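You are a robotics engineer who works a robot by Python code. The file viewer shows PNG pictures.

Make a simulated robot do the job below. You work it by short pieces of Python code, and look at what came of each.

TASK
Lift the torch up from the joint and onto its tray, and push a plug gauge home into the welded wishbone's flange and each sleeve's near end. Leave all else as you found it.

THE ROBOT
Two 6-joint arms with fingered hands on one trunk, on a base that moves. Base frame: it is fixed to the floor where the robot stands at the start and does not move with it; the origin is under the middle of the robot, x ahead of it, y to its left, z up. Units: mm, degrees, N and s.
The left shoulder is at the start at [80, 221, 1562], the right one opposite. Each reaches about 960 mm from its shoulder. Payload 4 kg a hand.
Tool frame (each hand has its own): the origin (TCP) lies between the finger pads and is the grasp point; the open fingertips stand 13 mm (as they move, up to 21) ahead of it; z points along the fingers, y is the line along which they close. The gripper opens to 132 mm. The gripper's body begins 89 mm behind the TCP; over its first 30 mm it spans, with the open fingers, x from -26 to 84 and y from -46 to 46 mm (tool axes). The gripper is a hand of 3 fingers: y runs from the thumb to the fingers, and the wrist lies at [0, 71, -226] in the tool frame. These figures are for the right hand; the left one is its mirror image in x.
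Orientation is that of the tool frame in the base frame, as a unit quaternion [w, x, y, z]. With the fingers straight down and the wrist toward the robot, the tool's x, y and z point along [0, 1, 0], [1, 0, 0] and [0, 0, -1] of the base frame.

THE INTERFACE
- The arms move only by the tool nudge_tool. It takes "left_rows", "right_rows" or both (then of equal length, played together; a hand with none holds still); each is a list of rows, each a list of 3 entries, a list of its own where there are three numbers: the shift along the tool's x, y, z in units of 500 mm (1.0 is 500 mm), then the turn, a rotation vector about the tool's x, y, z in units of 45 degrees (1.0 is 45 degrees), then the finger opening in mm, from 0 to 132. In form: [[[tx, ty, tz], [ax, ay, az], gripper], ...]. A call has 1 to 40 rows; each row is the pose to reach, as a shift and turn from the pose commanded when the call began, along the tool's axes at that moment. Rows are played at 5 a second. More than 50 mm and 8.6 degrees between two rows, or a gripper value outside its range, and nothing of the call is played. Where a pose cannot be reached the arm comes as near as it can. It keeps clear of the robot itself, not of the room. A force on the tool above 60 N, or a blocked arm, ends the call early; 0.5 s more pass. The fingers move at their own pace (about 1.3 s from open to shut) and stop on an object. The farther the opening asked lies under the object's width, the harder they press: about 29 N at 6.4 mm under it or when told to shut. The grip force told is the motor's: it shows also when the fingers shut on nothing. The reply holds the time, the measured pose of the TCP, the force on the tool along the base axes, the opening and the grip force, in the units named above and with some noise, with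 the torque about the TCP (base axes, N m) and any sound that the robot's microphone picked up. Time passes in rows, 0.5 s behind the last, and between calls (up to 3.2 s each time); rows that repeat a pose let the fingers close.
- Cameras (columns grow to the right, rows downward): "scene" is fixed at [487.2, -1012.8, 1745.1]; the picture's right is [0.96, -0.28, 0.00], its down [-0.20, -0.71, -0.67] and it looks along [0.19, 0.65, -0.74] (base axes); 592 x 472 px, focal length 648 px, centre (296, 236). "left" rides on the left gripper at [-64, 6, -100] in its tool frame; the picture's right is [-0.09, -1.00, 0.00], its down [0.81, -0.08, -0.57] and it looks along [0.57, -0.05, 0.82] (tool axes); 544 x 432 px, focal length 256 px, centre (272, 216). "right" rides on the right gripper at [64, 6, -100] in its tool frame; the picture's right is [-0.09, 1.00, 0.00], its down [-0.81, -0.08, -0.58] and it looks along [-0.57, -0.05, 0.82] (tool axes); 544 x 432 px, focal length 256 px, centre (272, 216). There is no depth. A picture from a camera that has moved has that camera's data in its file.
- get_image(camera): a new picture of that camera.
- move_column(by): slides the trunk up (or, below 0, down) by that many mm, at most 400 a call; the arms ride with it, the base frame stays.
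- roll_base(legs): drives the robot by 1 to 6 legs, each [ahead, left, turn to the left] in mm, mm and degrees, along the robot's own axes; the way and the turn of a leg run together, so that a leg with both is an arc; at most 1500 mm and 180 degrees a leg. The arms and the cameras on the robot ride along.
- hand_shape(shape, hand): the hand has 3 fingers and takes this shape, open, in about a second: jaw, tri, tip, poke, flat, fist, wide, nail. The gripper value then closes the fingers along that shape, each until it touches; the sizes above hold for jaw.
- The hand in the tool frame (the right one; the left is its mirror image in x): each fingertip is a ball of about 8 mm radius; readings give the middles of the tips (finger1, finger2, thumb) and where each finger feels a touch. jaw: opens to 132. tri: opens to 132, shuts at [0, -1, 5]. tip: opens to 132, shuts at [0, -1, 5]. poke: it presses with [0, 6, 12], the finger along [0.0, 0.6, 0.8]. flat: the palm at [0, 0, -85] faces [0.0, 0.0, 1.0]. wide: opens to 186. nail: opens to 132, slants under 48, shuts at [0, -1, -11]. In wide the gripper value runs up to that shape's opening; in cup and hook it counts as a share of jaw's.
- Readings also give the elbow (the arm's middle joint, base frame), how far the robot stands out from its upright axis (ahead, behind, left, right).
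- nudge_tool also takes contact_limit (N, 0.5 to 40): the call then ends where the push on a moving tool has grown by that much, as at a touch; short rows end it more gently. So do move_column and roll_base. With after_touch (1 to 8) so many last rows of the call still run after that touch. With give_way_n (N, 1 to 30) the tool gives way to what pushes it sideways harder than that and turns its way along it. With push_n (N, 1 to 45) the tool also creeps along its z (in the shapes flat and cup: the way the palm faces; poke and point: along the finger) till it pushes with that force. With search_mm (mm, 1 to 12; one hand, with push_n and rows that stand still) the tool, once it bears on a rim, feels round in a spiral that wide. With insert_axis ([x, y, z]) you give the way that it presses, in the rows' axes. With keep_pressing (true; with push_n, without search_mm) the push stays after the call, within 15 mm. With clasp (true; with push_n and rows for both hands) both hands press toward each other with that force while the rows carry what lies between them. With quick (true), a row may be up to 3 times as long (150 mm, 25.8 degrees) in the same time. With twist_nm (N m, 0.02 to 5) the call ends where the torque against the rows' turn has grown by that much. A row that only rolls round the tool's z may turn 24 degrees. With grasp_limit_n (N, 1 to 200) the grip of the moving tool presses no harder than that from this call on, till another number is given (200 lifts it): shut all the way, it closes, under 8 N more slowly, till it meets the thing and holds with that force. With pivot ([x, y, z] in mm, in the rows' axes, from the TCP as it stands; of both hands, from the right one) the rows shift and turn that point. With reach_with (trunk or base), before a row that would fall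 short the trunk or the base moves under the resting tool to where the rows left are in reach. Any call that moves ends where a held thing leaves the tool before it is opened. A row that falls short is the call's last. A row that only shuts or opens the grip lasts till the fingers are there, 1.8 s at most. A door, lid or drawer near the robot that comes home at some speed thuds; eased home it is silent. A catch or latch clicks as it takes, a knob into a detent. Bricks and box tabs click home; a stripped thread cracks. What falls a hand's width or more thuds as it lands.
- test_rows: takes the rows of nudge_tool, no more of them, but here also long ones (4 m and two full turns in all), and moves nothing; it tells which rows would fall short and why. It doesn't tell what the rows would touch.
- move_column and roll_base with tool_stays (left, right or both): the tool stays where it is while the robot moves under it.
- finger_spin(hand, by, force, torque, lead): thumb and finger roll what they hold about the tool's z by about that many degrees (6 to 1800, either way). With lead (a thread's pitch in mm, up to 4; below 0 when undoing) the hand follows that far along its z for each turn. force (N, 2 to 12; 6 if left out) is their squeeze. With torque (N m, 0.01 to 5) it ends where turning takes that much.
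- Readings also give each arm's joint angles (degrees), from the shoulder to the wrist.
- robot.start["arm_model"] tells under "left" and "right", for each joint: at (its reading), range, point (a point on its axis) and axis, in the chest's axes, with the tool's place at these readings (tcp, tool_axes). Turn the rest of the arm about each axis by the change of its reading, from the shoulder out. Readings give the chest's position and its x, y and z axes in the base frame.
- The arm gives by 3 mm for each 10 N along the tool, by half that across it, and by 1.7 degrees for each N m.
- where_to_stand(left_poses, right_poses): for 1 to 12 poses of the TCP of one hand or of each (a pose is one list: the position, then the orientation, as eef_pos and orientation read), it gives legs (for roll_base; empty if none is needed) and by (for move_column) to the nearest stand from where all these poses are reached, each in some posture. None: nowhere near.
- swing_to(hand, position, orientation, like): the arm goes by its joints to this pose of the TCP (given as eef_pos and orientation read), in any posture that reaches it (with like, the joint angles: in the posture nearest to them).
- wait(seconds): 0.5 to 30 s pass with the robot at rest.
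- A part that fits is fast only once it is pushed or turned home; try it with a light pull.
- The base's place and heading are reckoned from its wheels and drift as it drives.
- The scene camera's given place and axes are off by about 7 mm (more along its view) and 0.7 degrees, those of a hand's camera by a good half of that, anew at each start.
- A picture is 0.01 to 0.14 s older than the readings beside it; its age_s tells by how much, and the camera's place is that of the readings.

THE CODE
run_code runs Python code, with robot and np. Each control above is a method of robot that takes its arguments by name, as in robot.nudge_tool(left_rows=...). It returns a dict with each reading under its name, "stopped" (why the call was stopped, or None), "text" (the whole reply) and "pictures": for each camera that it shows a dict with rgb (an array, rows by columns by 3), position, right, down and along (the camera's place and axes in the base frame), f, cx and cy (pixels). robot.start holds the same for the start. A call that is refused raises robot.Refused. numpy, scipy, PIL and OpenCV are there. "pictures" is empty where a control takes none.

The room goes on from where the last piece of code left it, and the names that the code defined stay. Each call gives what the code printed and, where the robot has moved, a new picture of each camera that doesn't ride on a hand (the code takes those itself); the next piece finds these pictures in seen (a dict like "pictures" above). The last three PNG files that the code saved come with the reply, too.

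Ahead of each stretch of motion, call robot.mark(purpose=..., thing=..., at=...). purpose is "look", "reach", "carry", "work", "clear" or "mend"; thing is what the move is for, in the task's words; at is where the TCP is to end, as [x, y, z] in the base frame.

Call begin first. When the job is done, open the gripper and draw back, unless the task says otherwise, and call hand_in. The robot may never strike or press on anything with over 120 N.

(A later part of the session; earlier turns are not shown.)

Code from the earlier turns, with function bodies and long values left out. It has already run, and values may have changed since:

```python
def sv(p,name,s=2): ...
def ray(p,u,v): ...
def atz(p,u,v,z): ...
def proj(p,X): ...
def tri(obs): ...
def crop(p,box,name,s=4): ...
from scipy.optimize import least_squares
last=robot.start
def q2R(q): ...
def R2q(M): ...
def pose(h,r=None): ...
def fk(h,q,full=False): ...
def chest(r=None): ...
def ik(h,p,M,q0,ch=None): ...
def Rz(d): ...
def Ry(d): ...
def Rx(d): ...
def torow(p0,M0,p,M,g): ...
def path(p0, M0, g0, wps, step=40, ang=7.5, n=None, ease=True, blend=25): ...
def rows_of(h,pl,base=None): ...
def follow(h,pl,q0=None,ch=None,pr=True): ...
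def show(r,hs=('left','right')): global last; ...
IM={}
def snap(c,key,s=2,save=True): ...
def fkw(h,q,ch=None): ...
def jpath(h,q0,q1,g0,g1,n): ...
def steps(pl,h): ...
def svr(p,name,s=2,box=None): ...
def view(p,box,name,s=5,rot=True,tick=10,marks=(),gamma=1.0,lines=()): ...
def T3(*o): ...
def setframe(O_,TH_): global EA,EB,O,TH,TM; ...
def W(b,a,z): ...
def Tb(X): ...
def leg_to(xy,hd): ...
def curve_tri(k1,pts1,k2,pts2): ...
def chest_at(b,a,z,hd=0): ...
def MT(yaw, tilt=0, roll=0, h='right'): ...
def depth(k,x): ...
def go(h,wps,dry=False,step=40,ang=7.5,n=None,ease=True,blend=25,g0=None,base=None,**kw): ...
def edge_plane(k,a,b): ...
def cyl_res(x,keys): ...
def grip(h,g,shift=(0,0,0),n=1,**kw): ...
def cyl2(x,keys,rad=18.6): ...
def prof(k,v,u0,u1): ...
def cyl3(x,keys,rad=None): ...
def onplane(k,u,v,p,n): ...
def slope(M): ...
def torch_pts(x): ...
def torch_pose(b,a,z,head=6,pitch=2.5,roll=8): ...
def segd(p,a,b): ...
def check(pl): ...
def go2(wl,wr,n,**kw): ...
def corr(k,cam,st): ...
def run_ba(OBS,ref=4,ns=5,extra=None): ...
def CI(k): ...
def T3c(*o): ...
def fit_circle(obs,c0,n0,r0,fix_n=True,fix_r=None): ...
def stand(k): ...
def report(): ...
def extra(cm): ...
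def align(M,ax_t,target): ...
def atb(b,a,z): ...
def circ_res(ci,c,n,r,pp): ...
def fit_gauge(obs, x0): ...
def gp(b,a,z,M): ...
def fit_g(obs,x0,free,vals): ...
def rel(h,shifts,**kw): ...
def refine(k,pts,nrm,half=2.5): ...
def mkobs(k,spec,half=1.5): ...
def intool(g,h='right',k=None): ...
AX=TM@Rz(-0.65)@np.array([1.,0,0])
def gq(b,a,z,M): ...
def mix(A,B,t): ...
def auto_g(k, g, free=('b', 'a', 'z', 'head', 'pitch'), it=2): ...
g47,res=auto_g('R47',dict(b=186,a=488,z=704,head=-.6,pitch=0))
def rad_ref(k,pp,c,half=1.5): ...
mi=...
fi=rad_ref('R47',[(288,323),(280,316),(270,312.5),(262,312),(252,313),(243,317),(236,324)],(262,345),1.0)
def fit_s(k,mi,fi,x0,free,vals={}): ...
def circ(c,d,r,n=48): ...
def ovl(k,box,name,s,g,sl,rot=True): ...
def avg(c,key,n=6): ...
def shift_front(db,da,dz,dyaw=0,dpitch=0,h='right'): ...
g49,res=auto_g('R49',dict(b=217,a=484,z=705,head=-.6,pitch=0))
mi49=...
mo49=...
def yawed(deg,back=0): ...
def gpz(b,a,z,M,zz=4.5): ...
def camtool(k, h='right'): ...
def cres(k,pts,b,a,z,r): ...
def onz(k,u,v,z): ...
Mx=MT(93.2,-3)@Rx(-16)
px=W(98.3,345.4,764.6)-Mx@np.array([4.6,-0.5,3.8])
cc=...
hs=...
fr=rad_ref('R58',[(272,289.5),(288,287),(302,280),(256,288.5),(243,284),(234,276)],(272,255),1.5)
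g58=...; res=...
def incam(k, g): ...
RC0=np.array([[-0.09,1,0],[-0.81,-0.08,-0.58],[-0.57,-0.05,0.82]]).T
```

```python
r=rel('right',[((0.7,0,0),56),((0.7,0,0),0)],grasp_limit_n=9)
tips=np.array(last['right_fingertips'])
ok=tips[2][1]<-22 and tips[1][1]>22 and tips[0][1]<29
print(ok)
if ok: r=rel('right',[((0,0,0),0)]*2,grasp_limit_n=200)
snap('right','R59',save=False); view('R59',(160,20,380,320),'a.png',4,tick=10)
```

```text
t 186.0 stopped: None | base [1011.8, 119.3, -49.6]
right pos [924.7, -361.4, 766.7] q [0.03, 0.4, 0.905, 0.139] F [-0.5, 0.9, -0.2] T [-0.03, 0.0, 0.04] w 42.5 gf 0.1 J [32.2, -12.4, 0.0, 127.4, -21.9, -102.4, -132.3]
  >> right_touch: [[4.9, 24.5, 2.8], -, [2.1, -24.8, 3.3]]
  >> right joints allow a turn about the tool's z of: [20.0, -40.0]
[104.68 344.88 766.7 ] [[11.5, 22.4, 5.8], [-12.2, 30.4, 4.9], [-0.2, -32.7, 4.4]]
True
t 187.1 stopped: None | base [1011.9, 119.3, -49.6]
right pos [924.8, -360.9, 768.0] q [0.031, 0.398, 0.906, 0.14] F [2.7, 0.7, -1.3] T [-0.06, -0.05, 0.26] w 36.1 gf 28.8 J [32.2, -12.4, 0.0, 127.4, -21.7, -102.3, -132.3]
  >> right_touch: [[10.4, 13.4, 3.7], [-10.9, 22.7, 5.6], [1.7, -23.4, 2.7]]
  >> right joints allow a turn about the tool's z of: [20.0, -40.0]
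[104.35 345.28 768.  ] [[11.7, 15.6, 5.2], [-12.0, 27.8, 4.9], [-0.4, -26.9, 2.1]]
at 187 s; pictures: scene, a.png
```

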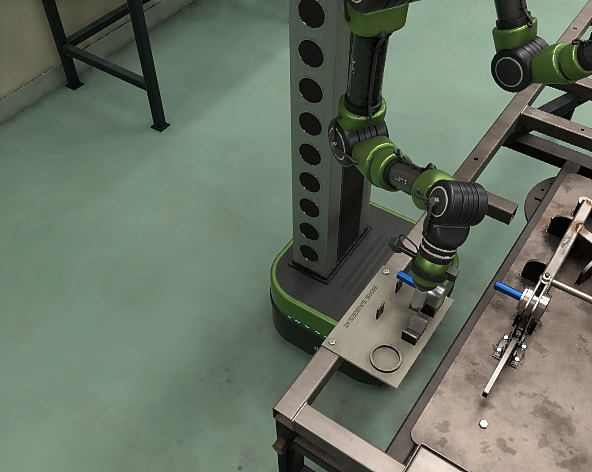

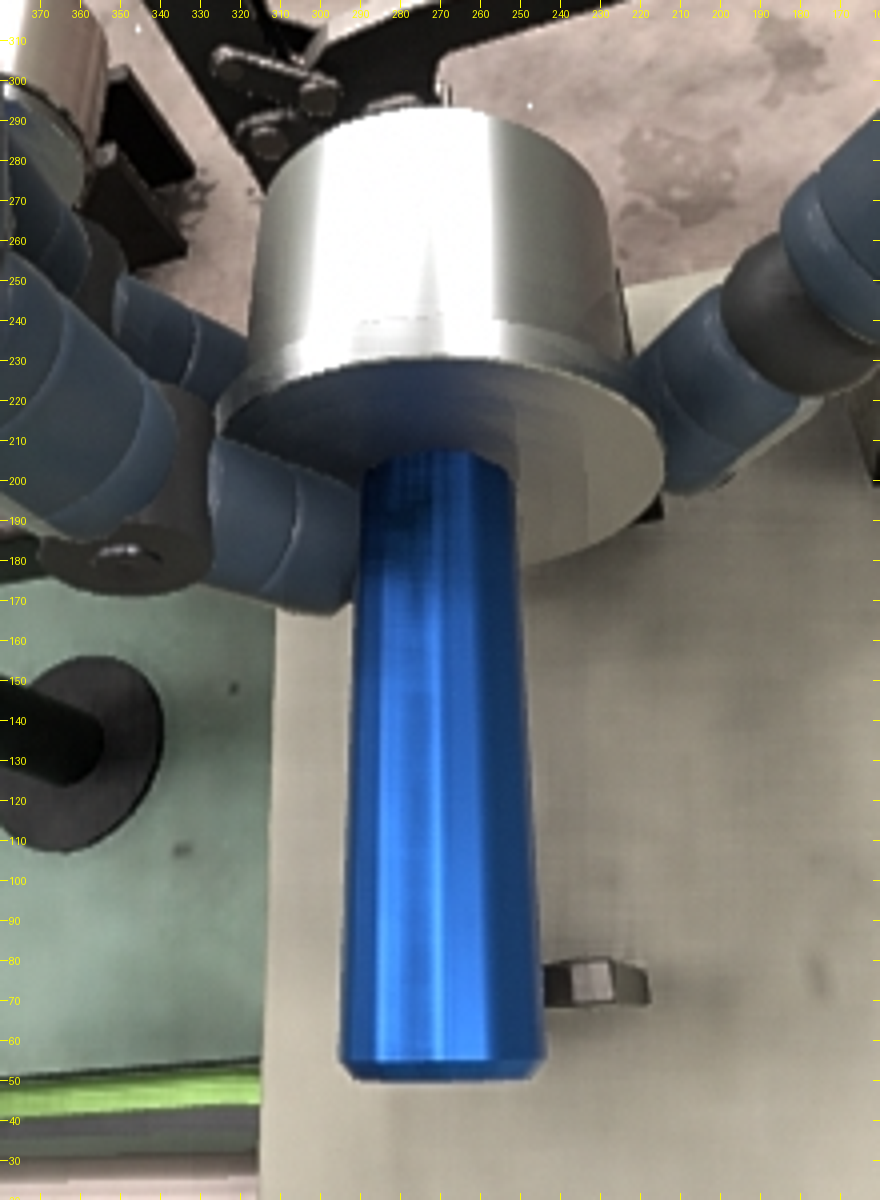

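```python
p,M=pose('right')
tgt=p+np.array([0,0,26])
robot.mark(purpose='carry',thing='last plug gauge',at=[float(x) for x in tgt])
r=go('right',[(tgt,M,0)],n=4)
print(last['right_fingertips'])
snap('right','R60',save=False); view('R60',(160,20,380,320),'a.png',4,tick=10)
P=Tb(pose('right')[0]); g60,res=auto_g('R60',dict(b=P[0]-5,a=P[1]+1,z=P[2]-3,head=-4,pitch=2)); print(g60,res,incam('R60',g60))
```

```text
t 189.1 stopped: None | base [1011.8, 119.3, -49.6]
right pos [924.0, -360.0, 793.3] q [0.03, 0.4, 0.905, 0.139] F [-0.5, -0.3, -5.8] T [0.02, -0.03, 0.03] w 35.9 gf 28.8 J [32.1, -10.9, 0.0, 130.8, -22.5, -107.0, -134.1]
  >> right_touch: [[11.2, 12.1, 3.6], [-11.7, 21.5, 5.3], [1.9, -23.6, 2.6]]
  >> right joints allow a turn about the tool's z of: [10.0, -40.0]
  table pos [103.15 345.23 793.3 ]  aim [104.35 345.28 794.  ]
[[11.7, 15.6, 5.2], [-11.8, 27.1, 5.3], [-0.2, -28.6, 1.7]]
{'b': 97.56, 'a': 346.85, 'z': 791.24, 'head': -3.59, 'pitch': 3.33, 'rc': 26.0, 'rh': 8.9, 'L': 57.0, 'rp': 23.45, 'F': 36.96} [ 0.2  0.1 -0.3 -0.4  0.2  0.3  0.2 -1.  -0.2  0.4  0.1  0.3  0.3  0.3
  0.   0.2  0.   0.3  0.2  0.3  0.2  0.2 -0.3  0.  -0.  -0.3  1.4 -0.1
 -0.3  0.2 -0.2 -0.   0.1  0. ] (array([5.22, 1.08, 1.65]), array([-99.29, -11.4 ,  -3.45]), array([102.92, 345.67, 792.21]))
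at 189 s; pictures: scene, a.png
```

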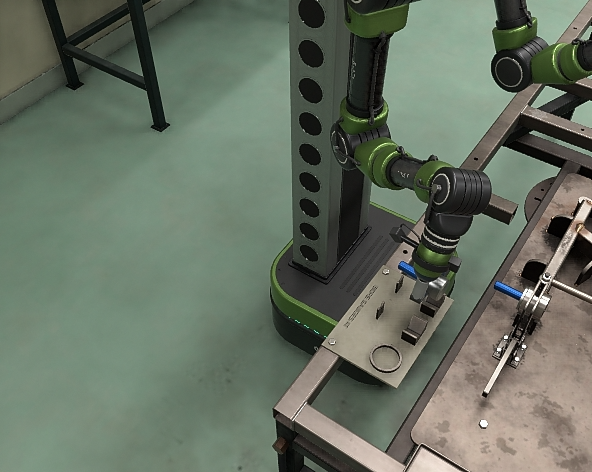

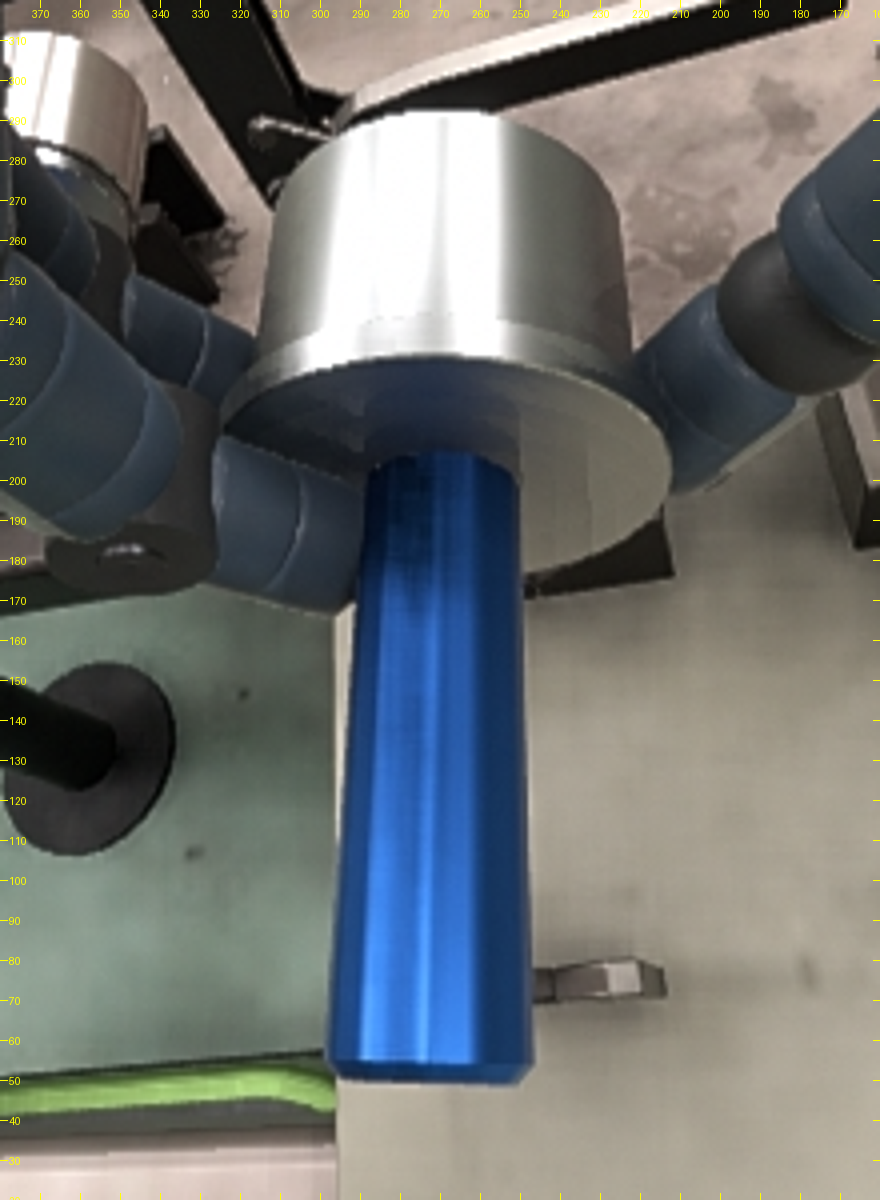

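```python
for u,v in [(340,321),(330,319),(308,280),(180,316),(285,272)]:
    o,d=ray(CI('R57'),u,v); t=(282-Tb(o)[0])/((TM.T@d)[0]); print((u,v),Tb(o+t*d))
ct=np.array([5.2,1.0,2.2]); dt=np.array([-99.2,-12.0,-3.8]); dt/=np.linalg.norm(dt)
p0,M0=pose('right')
Mf=align(MT(96,0)@Rx(-27),dt,AX); print(TM.T@Mf)
wps=[(gq(220,355,808,mix(M0,Mf,.4)),mix(M0,Mf,.4),0),(gq(365,398,806,mix(M0,Mf,.9)),mix(M0,Mf,.9),0),(gq(424,466,768,Mf),Mf,0),(gq(434,480.5,704,Mf),Mf,0)]
pl=go('right',wps,dry=True,step=30)
q=np.array(last['right_joint angles'])
for p,M,_ in pl:
    q,e=ik('right',p,M,q); print(Tb(p),q,round(e,2))
print(robot.test_rows(right_rows=rows_of('right',pl+path(wps[-1][0],Mf,0,[(gq(490,480,704,Mf),Mf,0)])))['text'])
```

```text
(340, 321) [282.   406.72 779.73]
(330, 319) [282.   398.71 773.49]
(308, 280) [282.   404.2  715.27]
(180, 316) [282.   251.37 702.4 ]
(285, 272) [282.  384.2 690.4]
[[-0.99 -0.11 -0.03]
 [-0.11  0.89  0.45]
 [-0.02  0.45 -0.89]]
rows 17 worst 1.2712881991258215e-11 q [   6.95   31.27    0.     60.03  -12.58  -87.38 -102.14]
[117.06 346.2  795.15] [  30.99   -8.52    0.    128.51  -22.18 -107.7  -133.18] 0.0
[144.89 348.13 798.86] [  28.97   -4.55    0.    125.29  -21.65 -109.36 -131.57] 0.0
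[172.71 350.07 802.56] [  27.23   -0.65    0.    121.8   -20.97 -110.57 -130.02] 0.0
[200.53 352.   806.26] [  25.73    3.21    0.    118.04  -20.17 -111.36 -128.51] 0.0
[228.1  355.79 808.72] [  24.18    6.8     0.    114.06  -19.27 -111.66 -126.75] 0.0
[255.24 362.58 809.17] [  22.47   10.05    0.    109.89  -18.29 -111.45 -124.65] 0.0
[282.21 370.58 808.8 ] [  20.79   13.21    0.    105.48  -17.24 -110.86 -122.47] 0.0
[309.18 378.58 808.44] [  19.28   16.44    0.    100.78  -16.14 -109.93 -120.39] 0.0
[336.15 386.57 808.07] [  17.91   19.75    0.     95.76  -14.99 -108.68 -118.42] 0.0
[361.8  396.11 806.3 ] [  16.54   22.85    0.     90.61  -13.84 -107.04 -116.41] 0.0
[382.62 411.25 799.42] [  14.58   25.      0.     86.    -13.33 -105.07 -113.89] 0.0
[399.78 430.63 788.66] [  12.29   26.55    0.     81.67  -13.07 -102.83 -111.03] 0.0
[416.56 449.99 777.45] [  10.11   28.31    0.     76.89  -12.79 -100.32 -108.25] 0.0
[428.72 464.48 760.39] [   8.56   29.62    0.     71.87  -12.54  -96.99 -105.92] 0.0
[434.69 472.45 735.46] [   7.68   30.29    0.     66.62  -12.53  -92.7  -104.08] 0.0
[437.86 477.06 715.11] [   7.18   30.88    0.     62.25  -12.55  -89.13 -102.77] 0.0
[439.35 479.21 705.62] [   6.95   31.27    0.     60.03  -12.58  -87.38 -102.14] 0.0
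every row is in reach
right fingertips at the last pose, as now bent (base frame): [[1279.0, -558.0, 710.0], [1303.0, -567.0, 715.0], [1260.0, -595.0, 693.0]]
at 189 s; pictures: scene
```

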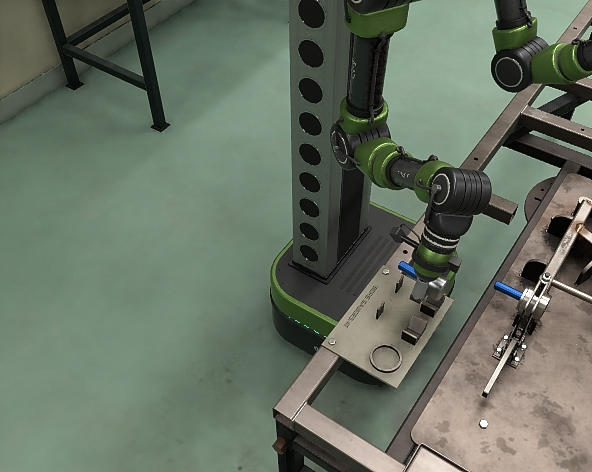

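```python
wps=[(gq(190,342,812,mix(M0,Mf,.3)),mix(M0,Mf,.3),0),(gq(330,350,816,mix(M0,Mf,.7)),mix(M0,Mf,.7),0),(gq(422,462,782,Mf),Mf,0),(gq(434,480.5,704,Mf),Mf,0)]
pl=go('right',wps,dry=True,step=30)
for p,M,_ in pl: print(Tb(p+M@ct))
t=robot.test_rows(right_rows=rows_of('right',pl))['text']; print(t)
if t.startswith('every row'):
    robot.mark(purpose='carry',thing='last plug gauge',at=[float(x) for x in wps[-1][0]])
    r=go('right',wps,step=30)
    print(last['right_fingertips'])
    snap('right','R61',save=False); snap('left','L61',save=False); snap('scene','S61',save=False)
    view('R61',(110,20,450,420),'a.png',3,tick=20,gamma=.8)
    view('L61',(240,200,360,300),'b.png',8,gamma=.8)
```

```text
rows 17 worst 2.070188189553753e-11 q [   6.95   31.27    0.     60.03  -12.58  -87.38 -102.14]
[112.31 345.79 794.95]
[141.37 344.37 801.33]
[170.45 343.01 807.6 ]
[199.79 342.87 811.72]
[229.45 344.25 813.13]
[259.18 345.95 813.98]
[288.91 347.65 814.83]
[317.71 351.06 815.04]
[341.09 364.39 811.6 ]
[359.79 386.27 804.99]
[378.2  408.68 798.19]
[396.61 431.09 791.38]
[413.85 452.2  782.75]
[424.39 465.83 763.65]
[429.15 473.02 735.53]
[432.46 478.12 714.03]
[434.  480.5 704. ]
every row is in reach
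right fingertips at the last pose, as now bent (base frame): [[1244.0, -514.0, 710.0], [1268.0, -524.0, 715.0], [1225.0, -552.0, 693.0]]
t 193.9 stopped: None | base [1011.8, 119.3, -49.6]
right pos [1242.4, -533.6, 708.5] q [0.097, 0.364, 0.902, 0.212] F [-0.3, -0.1, -5.3] T [-0.01, 0.02, 0.02] w 35.0 gf 28.9 J [6.8, 30.4, 0.0, 62.5, -12.5, -88.9, -102.2]
  >> right_touch: [[10.8, 10.0, 3.3], [-11.0, 21.2, 5.5], [1.2, -23.6, 1.8]]
  >> right joints allow a turn about the tool's z of: [60.0, -60.0]
  table pos [439.63 480.49 708.5 ]  aim [439.35 479.21 705.62]
[[12.2, 13.7, 5.0], [-12.7, 26.4, 4.9], [-0.3, -29.0, 3.2]]
at 194 s; pictures: scene, a.png, b.png
```

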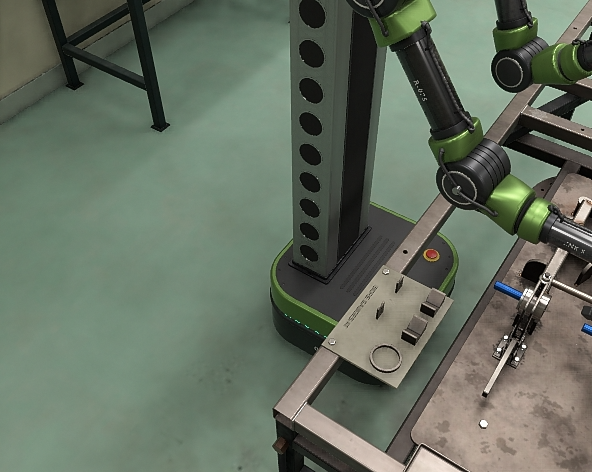

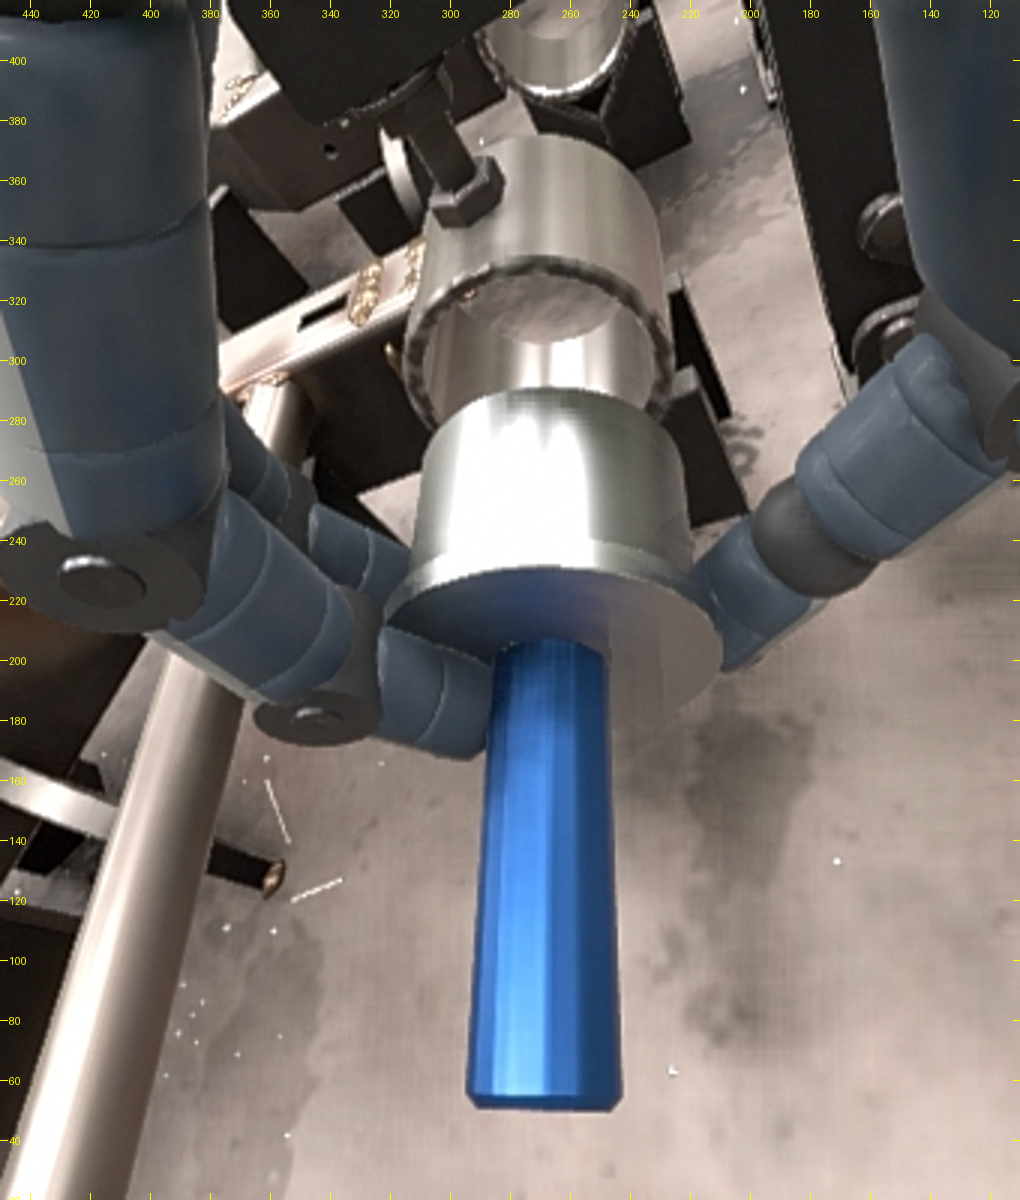

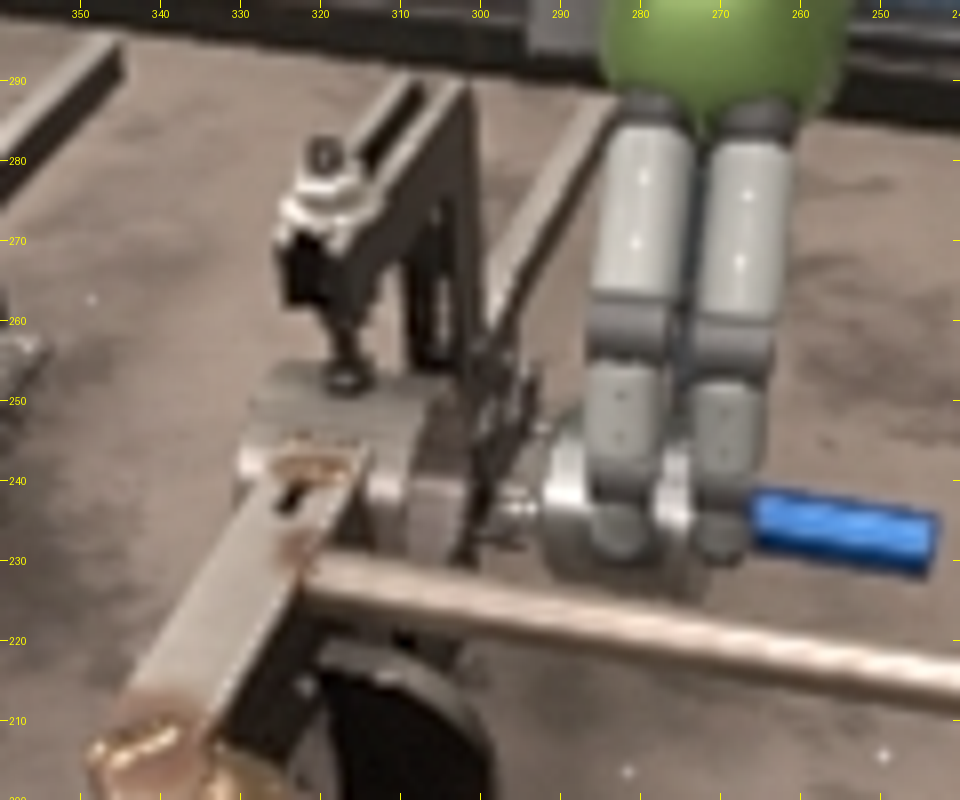

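```python
view('R61',(210,260,330,380),'a.png',8,tick=10,gamma=0.7)
view('R61',(195,160,335,300),'b.png',7,tick=10,gamma=.8)
view('L61',(270,215,335,265),'c.png',15,gamma=.7,tick=5)
```

```text
at 194 s; pictures: a.png, b.png, c.png
```

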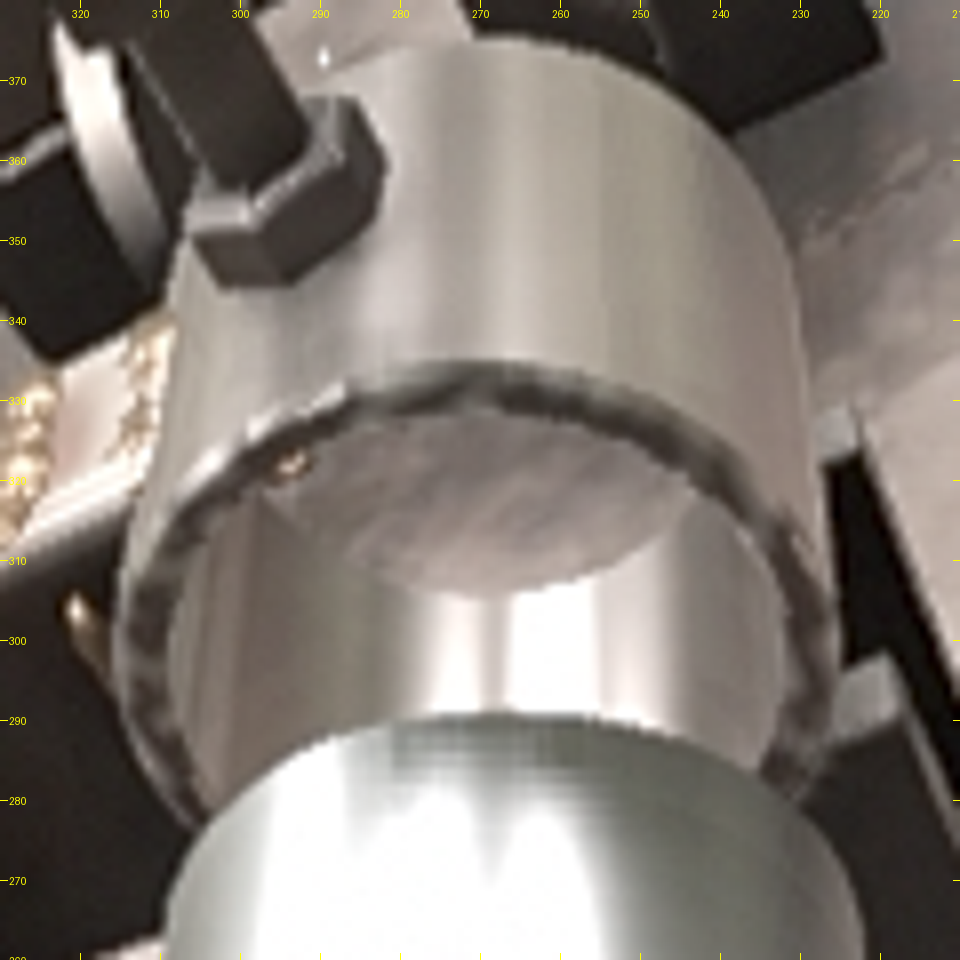

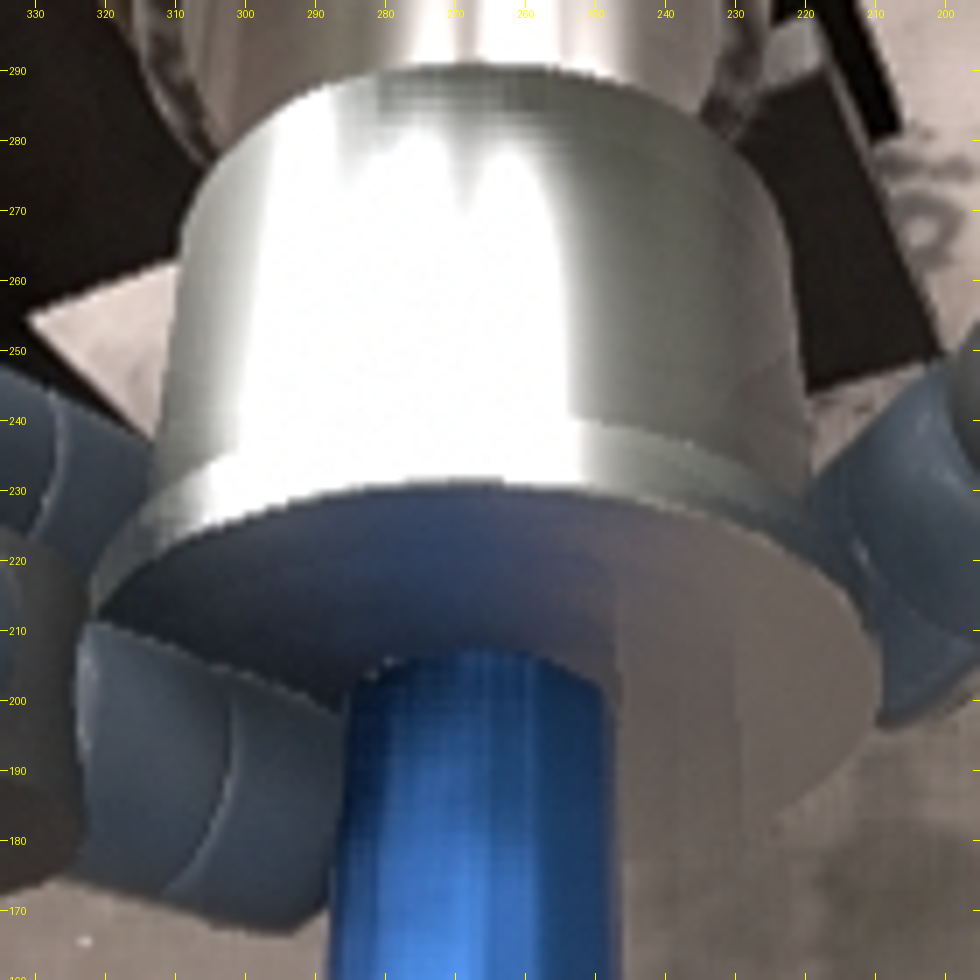

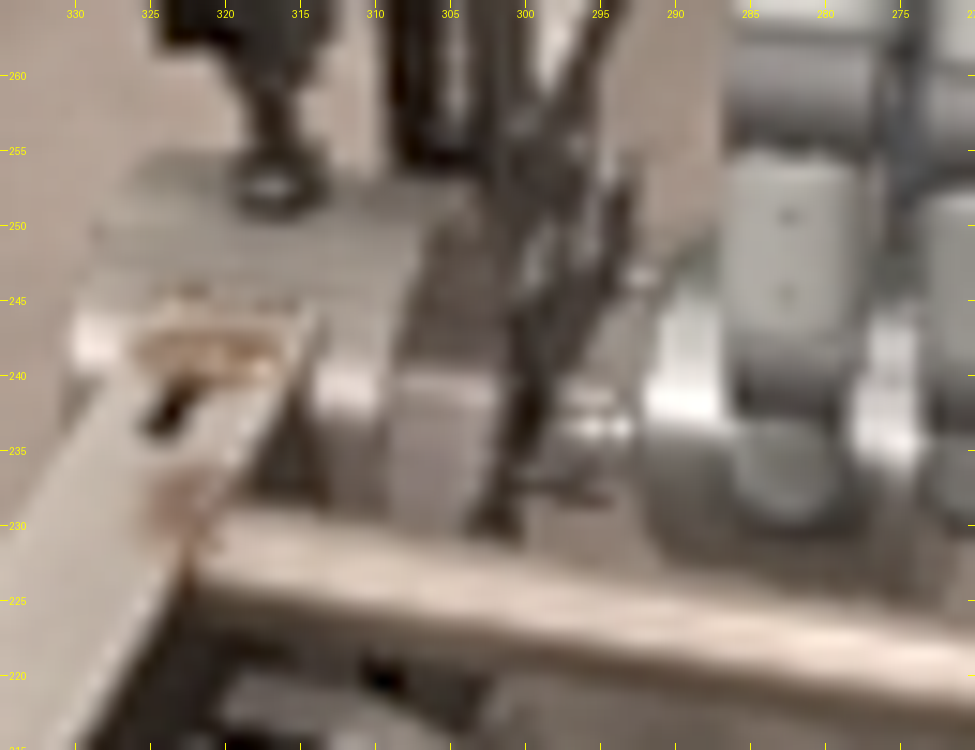

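```python
spec=[('collar',[(268,231.3,0,1),(283,230.3,.15,1),(298,226.5,.25,1),(310,221,.45,1),(252,230.5,-.1,1),(237,227.5,-.3,1),(222,220.5,-.6,1),(212,211,-1,.6),(209.3,200,1,.1),(213,190.5,1,1),(220,185.3,.6,1)]),
('hs',[(288,165,1,0),(289.8,140,1,0),(291.3,115,1,0),(293,90,1,0),(294.8,62,1,0),(247.3,190,1,0),(246.4,160,1,0),(245.5,135,1,0),(244.7,110,1,0),(243.8,85,1,0),(243,60,1,0)]),
('front',[(266,291,0,1),(280,289.7,.2,1),(292,286,.5,1),(302,279,.8,1),(254,290.3,-.1,1),(243,287.7,-.3,1),(233,282,-.6,1),(226,274,-1,.8)]),
('ps',[(310.3,256,1,0),(311.4,245,1,0),(221.5,258,1,0),(220.5,248,1,0),(219.6,238,1,0)])]
g61,res=auto_g('R61',dict(b=434,a=481,z=705,head=-.6,pitch=0)); print(g61,res,incam('R61',g61))
mi61=rad_ref('R61',[(270,329),(283,327),(295,322),(304,314),(308.5,304),(308.5,292),(305,283),(257,327.3),(246,322),(237,314),(232.5,304),(232,294),(234.5,286)],(270,296),1.0)
fi61=rad_ref('R61',[(293,313.5),(285,309),(277,306),(269,305.2),(260,306.5),(252,310),(246,315)],(269,335),1.0)
for fr,v in ((['b','a','z','Ls'],{'ri':23.5}),(['b','a','z','Ls'],{'ri':24.1}),(['b','a','z','head','pitch','Ls'],{'ri':24.1})):
    print(fit_s('R61',mi61,fi61,[505,481,704,-.65,0],fr,v))
def front(g): return np.array([g['b'],g['a'],g['z']])+37*(Rz(g['head'])@Ry(g['pitch'])@[1,0,0])
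print(front(g61))
print('near, same method',fit_s('R47',mi,fi,[256,488,703.5,-.65,0],['b','a','z','Ls'],{'ri':24.1})[0],front(g47),fit_s('R49',mi49,None,[257,483,706,-.65,0],['b','a','z'],{'ri':24.1})[0],front(g49))
s61,_=fit_s('R61',mi61,fi61,[505,481,704,-.65,0],['b','a','z','Ls'],{'ri':24.1})
ovl('L61',(235,215,335,265),'c.png',11,g61,s61)
# the rod
for pts in ([(404,200),(420,120),(448,22)],[(369,180),(388,100),(408,22)]):
    print([onz('R61',u,v,722).round(1) for u,v in pts])
```

```text
{'b': 434.67, 'a': 480.03, 'z': 704.99, 'head': -0.38, 'pitch': 0.41, 'rc': 26.0, 'rh': 8.9, 'L': 57.0, 'rp': 23.45, 'F': 36.96} [-0.1 -0.1  0.2 -0.4 -0.1  1.  -0.4 -0.1 -0.4  0.7  0.2  0.3  0.1  0.2
  0.1  0.2  0.  -0.1  0.1  0.2  0.3  0.3  0.6 -1.5 -0.3  0.2  0.8  0.4
  0.2  0.  -0.3 -0.2 -0.1 -0.1  1. ] (array([ 4.94, -0.36,  1.33]), array([-99.28, -11.56,  -3.26]), array([439.59, 480.3 , 706.42]))
({'b': 500.33, 'a': 482.09, 'z': 706.31, 'head': -0.65, 'pitch': 0.0, 'ri': 23.5, 'Ls': 41.37}, array([-0.5, -0.4,  0.4, -0.3,  0.7,  0.3, -0.6,  0.3,  0.7, -0.4, -0.5,
       -0.3,  0.6, -0.8,  0.4, -0.3,  0.5,  0.2, -0.2]))
({'b': 503.47, 'a': 483.31, 'z': 703.97, 'head': -0.65, 'pitch': 0.0, 'ri': 24.1, 'Ls': 42.43}, array([-0.5, -0.4,  0.4, -0.3,  0.7,  0.3, -0.6,  0.3,  0.7, -0.4, -0.5,
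       -0.3,  0.6, -0.8,  0.4, -0.3,  0.5,  0.2, -0.2]))
({'b': 503.46, 'a': 483.23, 'z': 704.06, 'head': -0.55, 'pitch': -0.64, 'ri': 24.1, 'Ls': 41.56}, array([-0.5, -0.5,  0.3, -0.4,  0.7,  0.3, -0.6,  0.3,  0.8, -0.2, -0.4,
       -0.2,  0.5, -0.4,  0.5, -0.3,  0.4,  0. , -0.4]))
[471.67 479.78 704.73]
near, same method {'b': 260.57, 'a': 483.65, 'z': 704.19, 'head': -0.65, 'pitch': 0.0, 'ri': 24.1, 'Ls': 42.42} [224.41 486.92 702.49] {'b': 259.03, 'a': 483.37, 'z': 702.76, 'head': -0.65, 'pitch': 0.0, 'ri': 24.1, 'Ls': 47.0} [253.65 483.35 703.32]
[array([445.8, 556.5, 722. ]), array([402.6, 548.4, 722. ]), array([367.4, 546.6, 722. ])]
[array([427.4, 524.9, 722. ]), array([392.9, 524.7, 722. ]), array([368.4, 525.3, 722. ])]
at 194 s; pictures: c.png
```

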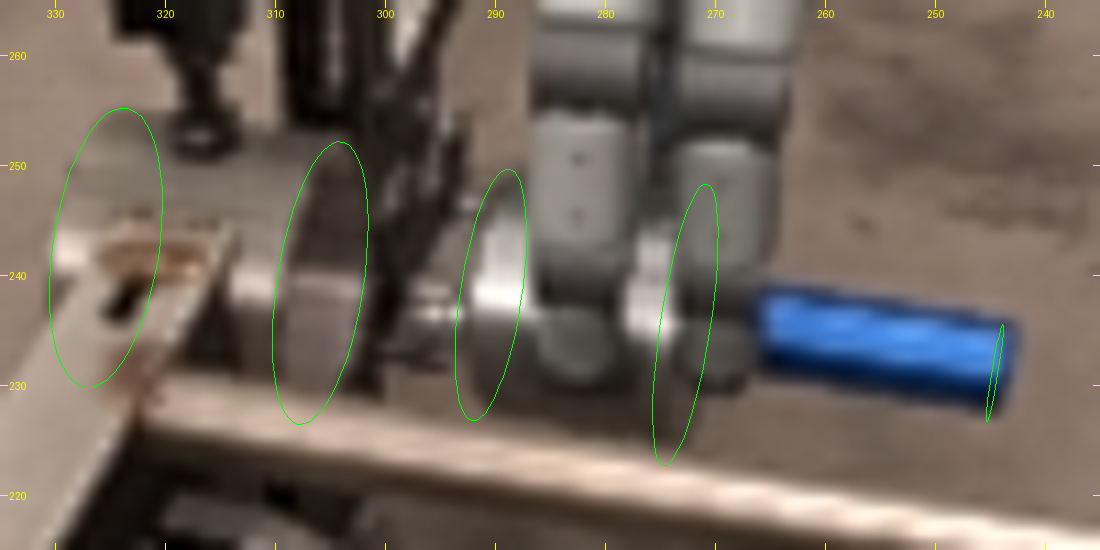

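```python
def rodres(x):
    c=W(430,x[0],x[1]); out=[]
    for k,pp,sil in (('R61',[(420,120),(448,22),(369,180),(388,100),(408,22)],True),('L61',[(300,225.7),(270,221.4),(245,217.8)],False)):
        for u,v in pp:
            o,d=ray(CI(k),u,v); n=np.cross(AX,d); n/=np.linalg.norm(n); e=(o-c)@n; out.append(abs(e)-x[2] if sil else e)
    return out
s=least_squares(rodres,[540,720,7.5]); print(s.x,np.round(s.fun,1))
for roll in (27,30):
    da,dz=s.x[0]-483.3,s.x[1]-704; c_,s_=np.cos(np.radians(roll)),np.sin(np.radians(roll))
    print(roll,'rod in tool y,z',da*c_+dz*s_, da*s_-dz*c_+2.5)
# finger joints in the tool frame, from the hand camera (plane x=+24 for finger 1's side face)
def onx(k,u,v,x):
    P=IM[k]; Rc=np.array([P['right'],P['down'],P['along']],float).T; Rt=Rc@np.linalg.inv(RC0); U,_,vt=np.linalg.svd(Rt); Rt=U@vt; pt=np.array(P['position'])-Rt@[64,6,-100]
    o,d=ray(CI(k),u,v); o=Rt.T@(o-pt); d=Rt.T@d; return o+d*(x-o[0])/d[0]
print('closed: distal joint',onx('R61',345,181,21),'knuckle',onx('R61',416,227,23),'outer',onx('R61',364,178,14))
view('R55',(300,130,520,300),'a.png',5,tick=10)
```

```text
[538.82 719.12   6.96] [ 0.6 -0.6 -0.2  0.2 -0.   1.4 -0.1 -1.3]
27 rod in tool y,z 56.32903712554955 14.234106118856618
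30 rod in tool y,z 55.63772447347413 17.166058956444502
closed: distal joint [ 21.    29.84 -18.27] knuckle [ 23.    40.25 -49.27] outer [14.   41.51 -4.21]
at 194 s; pictures: a.png
```

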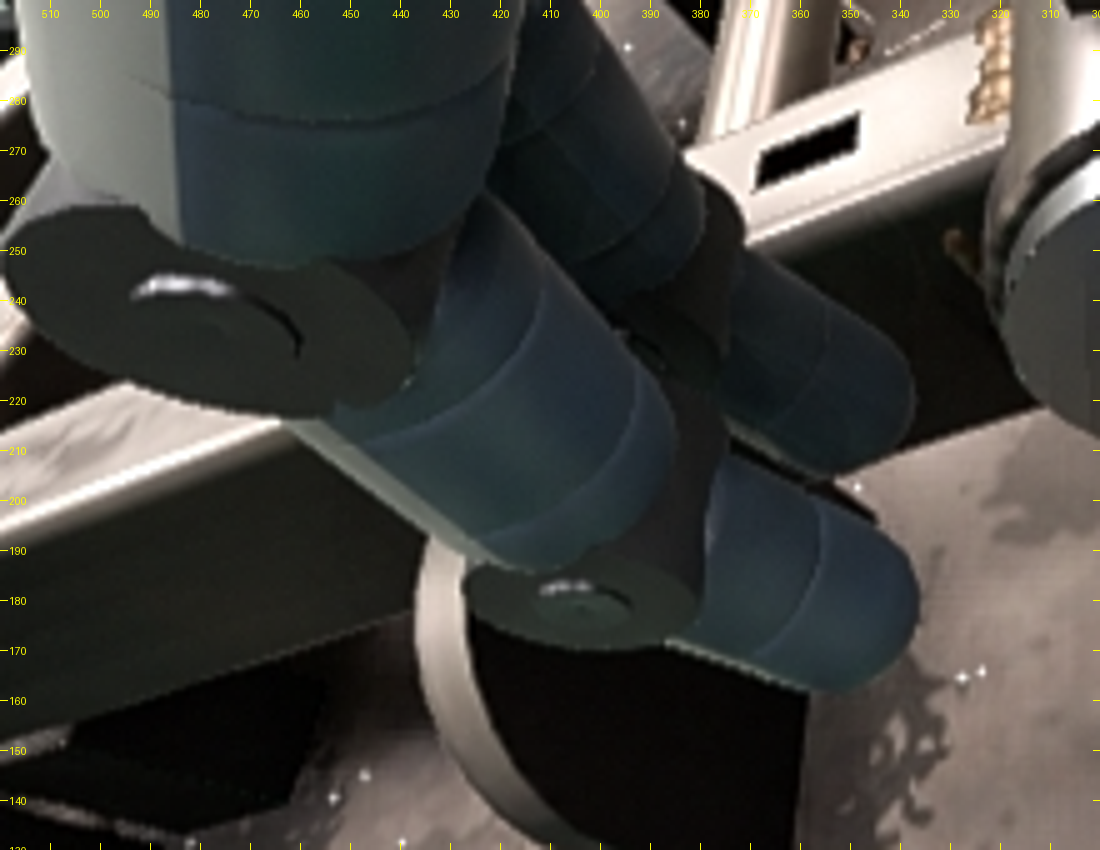

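```python
p1,M1=shift_front(14,3.8,-1.1,-0.2,-0.6); p2,M2=shift_front(28.5,3.7,-1.1,-0.2,-0.6)
robot.mark(purpose='carry',thing='last plug gauge',at=[float(x) for x in p2])
r=go('right',[(p1,M1,0),(p2,M2,0)],n=5,blend=5,contact_limit=4)
snap('right','R62',save=False); snap('left','L62',save=False)
view('R62',(200,180,340,350),'a.png',6,tick=10,gamma=.8)
view('L62',(270,215,335,265),'b.png',15,gamma=.7,tick=5)
g62,res=auto_g('R62',dict(b=463,a=483.5,z=704,head=-.6,pitch=0)); print(g62,np.abs(res).max(),incam('R62',g62),front(g62))
```

```text
t 195.7 stopped: None | base [1011.8, 119.3, -49.6]
right pos [1262.2, -555.6, 705.9] q [0.099, 0.362, 0.903, 0.211] F [-0.3, 0.1, -6.0] T [-0.02, 0.01, 0.01] w 35.0 gf 28.8 J [6.3, 36.0, 0.0, 52.6, -12.6, -84.4, -100.7]
  >> right_touch: [[11.1, 10.4, 3.8], [-11.4, 21.0, 4.6], [0.5, -24.5, 2.1]]
  >> right joints allow a turn about the tool's z of: [30.0, -60.0]
  table pos [469.2  481.78 705.9 ]  aim [468.11 484.3  707.07]
{'b': 463.08, 'a': 482.57, 'z': 703.72, 'head': -0.51, 'pitch': -0.24, 'rc': 26.0, 'rh': 8.9, 'L': 57.0, 'rp': 23.45, 'F': 36.96} 2.0 (array([ 4.88, -0.49,  1.25]), array([-99.26, -11.64,  -3.42]), array([467.91, 482.98, 705.18])) [500.08 482.24 703.87]
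at 196 s; pictures: scene, a.png, b.png
```

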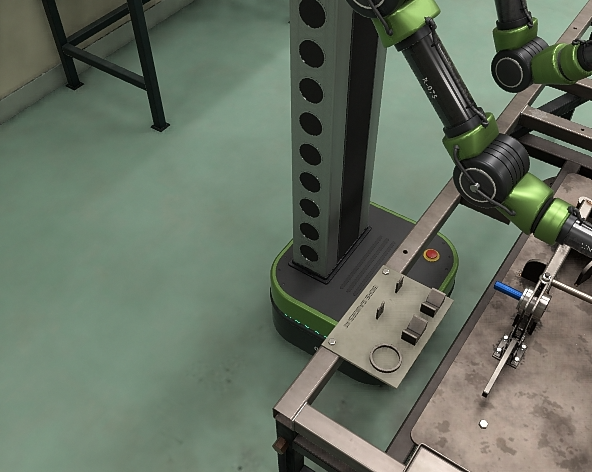

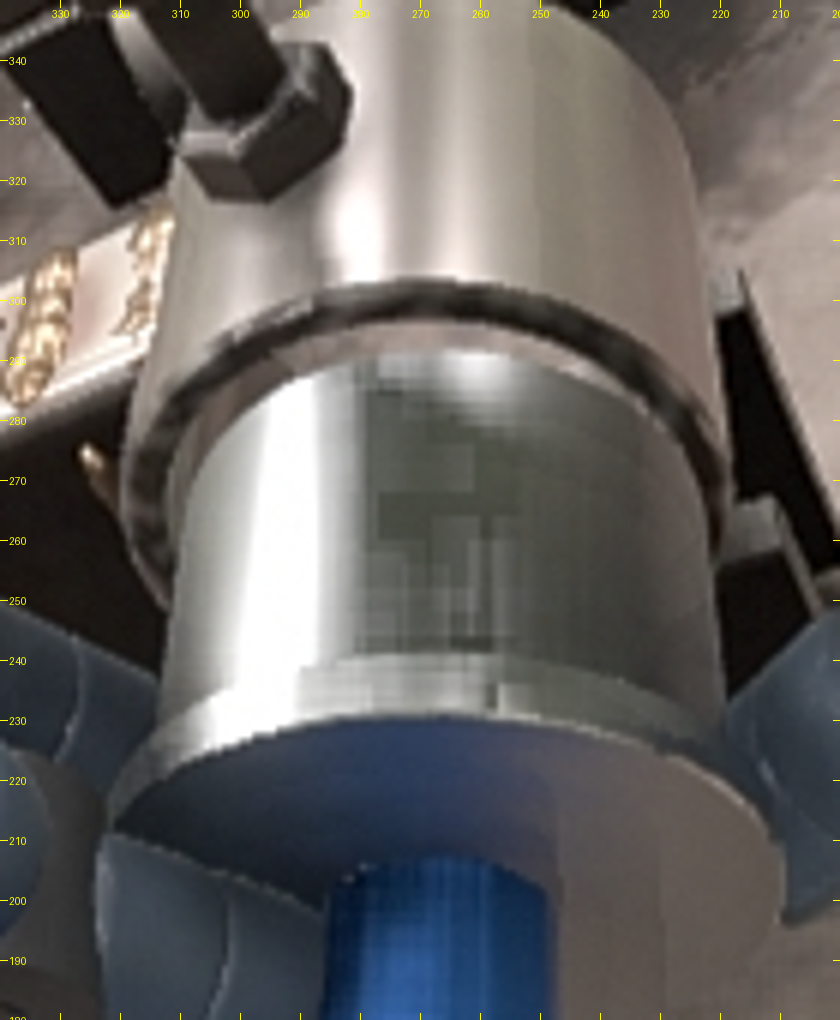

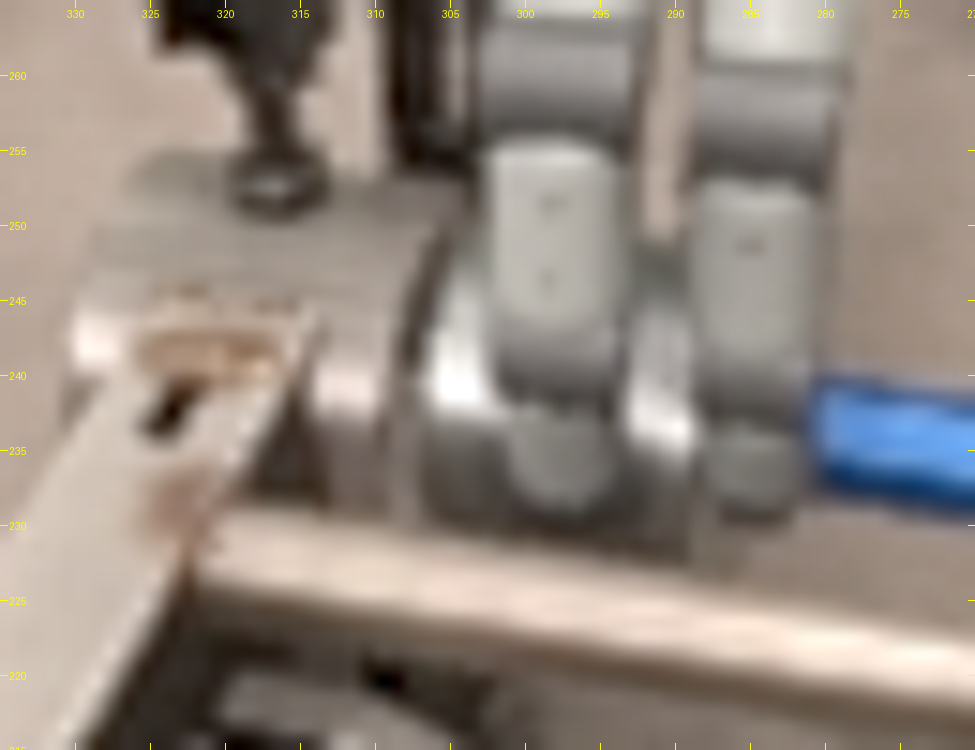

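```python
mi62=rad_ref('R62',[(268,297),(280,295.7),(291,292.3),(302,285.5),(309,277),(312.3,268),(256,295.7),(244,291.5),(233,284),(226,276)],(268,262),1.0)
mo62=rad_ref('R62',[(268,303.3),(283,301.5),(296,296.5),(307,289),(316,278),(319.7,265),(252,301.5),(239,296),(227,286.5),(219,274),(218,263)],(268,262),1.0)
s62,res=fit_s('R62',mi62,None,[503,483,704,-.65,0],['b','a','z'],{'ri':24.1}); print(s62,res)
o62=fit_circle({'R62':mo62},[503,483,704],[1,-.011,0],27.9,fix_r=27.9); print(o62)
print('near:',fit_circle({'R49':mo49},[257,483,704],[1,-.011,0],27.9,fix_r=27.9),front(g49))
M=pose('right')[1]
for c in (np.array([s62['b'],s62['a'],s62['z']]),o62[0][:3]):
    D=c-front(g62); print(D, M.T@TM@(D-D[0]*np.array([1,-.011,0])))
```

```text
{'b': 502.42, 'a': 483.65, 'z': 704.56, 'head': -0.65, 'pitch': 0.0, 'ri': 24.1, 'Ls': 47.0} [ 0.1  0.1 -0.1 -0.5  0.2  0.1 -0.   0.2  0.  -0.2]
(array([504.72, 484.7 , 702.71,  27.9 ,   0.  ,   0.  ,   0.  ]), np.float64(1.93))
near: (array([262.17, 484.67, 700.48,  27.9 ,   0.  ,   0.  ,   0.  ]), np.float64(1.36)) [253.65 483.35 703.32]
[2.34 1.41 0.69] [-0.18  1.58  0.04]
[ 4.64  2.46 -1.16] [-0.25  1.69  2.17]
at 196 s; pictures: none, as the robot has not moved
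```

```python
p,M=pose('right')
off=M@np.array([0,1.65,0.3]); off-=AX*(off@AX)
pl=[(p+off+AX*s,M,0) for s in (0.5,2,4,6.5,9,11.5,14,16.5,18.5,20)]
robot.mark(purpose='work',thing='last plug gauge into the far sleeve',at=[float(x) for x in pl[-1][0]])
r=robot.nudge_tool(right_rows=rows_of('right',pl),contact_limit=6); show(r,('right',)); print(Tb(pose('right')[0]),TM.T@np.array(last['right_force']),TM.T@np.array(last['right_ft_torque']))
snap('right','R63',save=False); snap('left','L63',save=False)
view('R63',(190,170,350,350),'a.png',5,tick=10,gamma=.8)
view('L63',(275,215,335,295),'b.png',12,gamma=.7,tick=5)
```

```text
t 198.1 stopped: None | base [1011.8, 119.3, -49.6]
right pos [1275.9, -567.0, 706.0] q [0.099, 0.361, 0.903, 0.211] F [0.0, 3.4, -5.3] T [0.01, -0.01, 0.05] w 34.9 gf 28.9 J [5.9, 40.8, 0.0, 44.1, -12.7, -80.8, -99.6]
  >> right_touch: [[11.2, 9.5, 4.1], [-12.0, 21.5, 4.7], [0.3, -25.5, 3.0]]
  >> right joints allow a turn about the tool's z of: [20.0, -60.0]
[486.71 485.1  706.  ] [-2.62  2.16 -5.3 ] [0.01 0.   0.05]
at 198 s; pictures: scene, a.png, b.png
```

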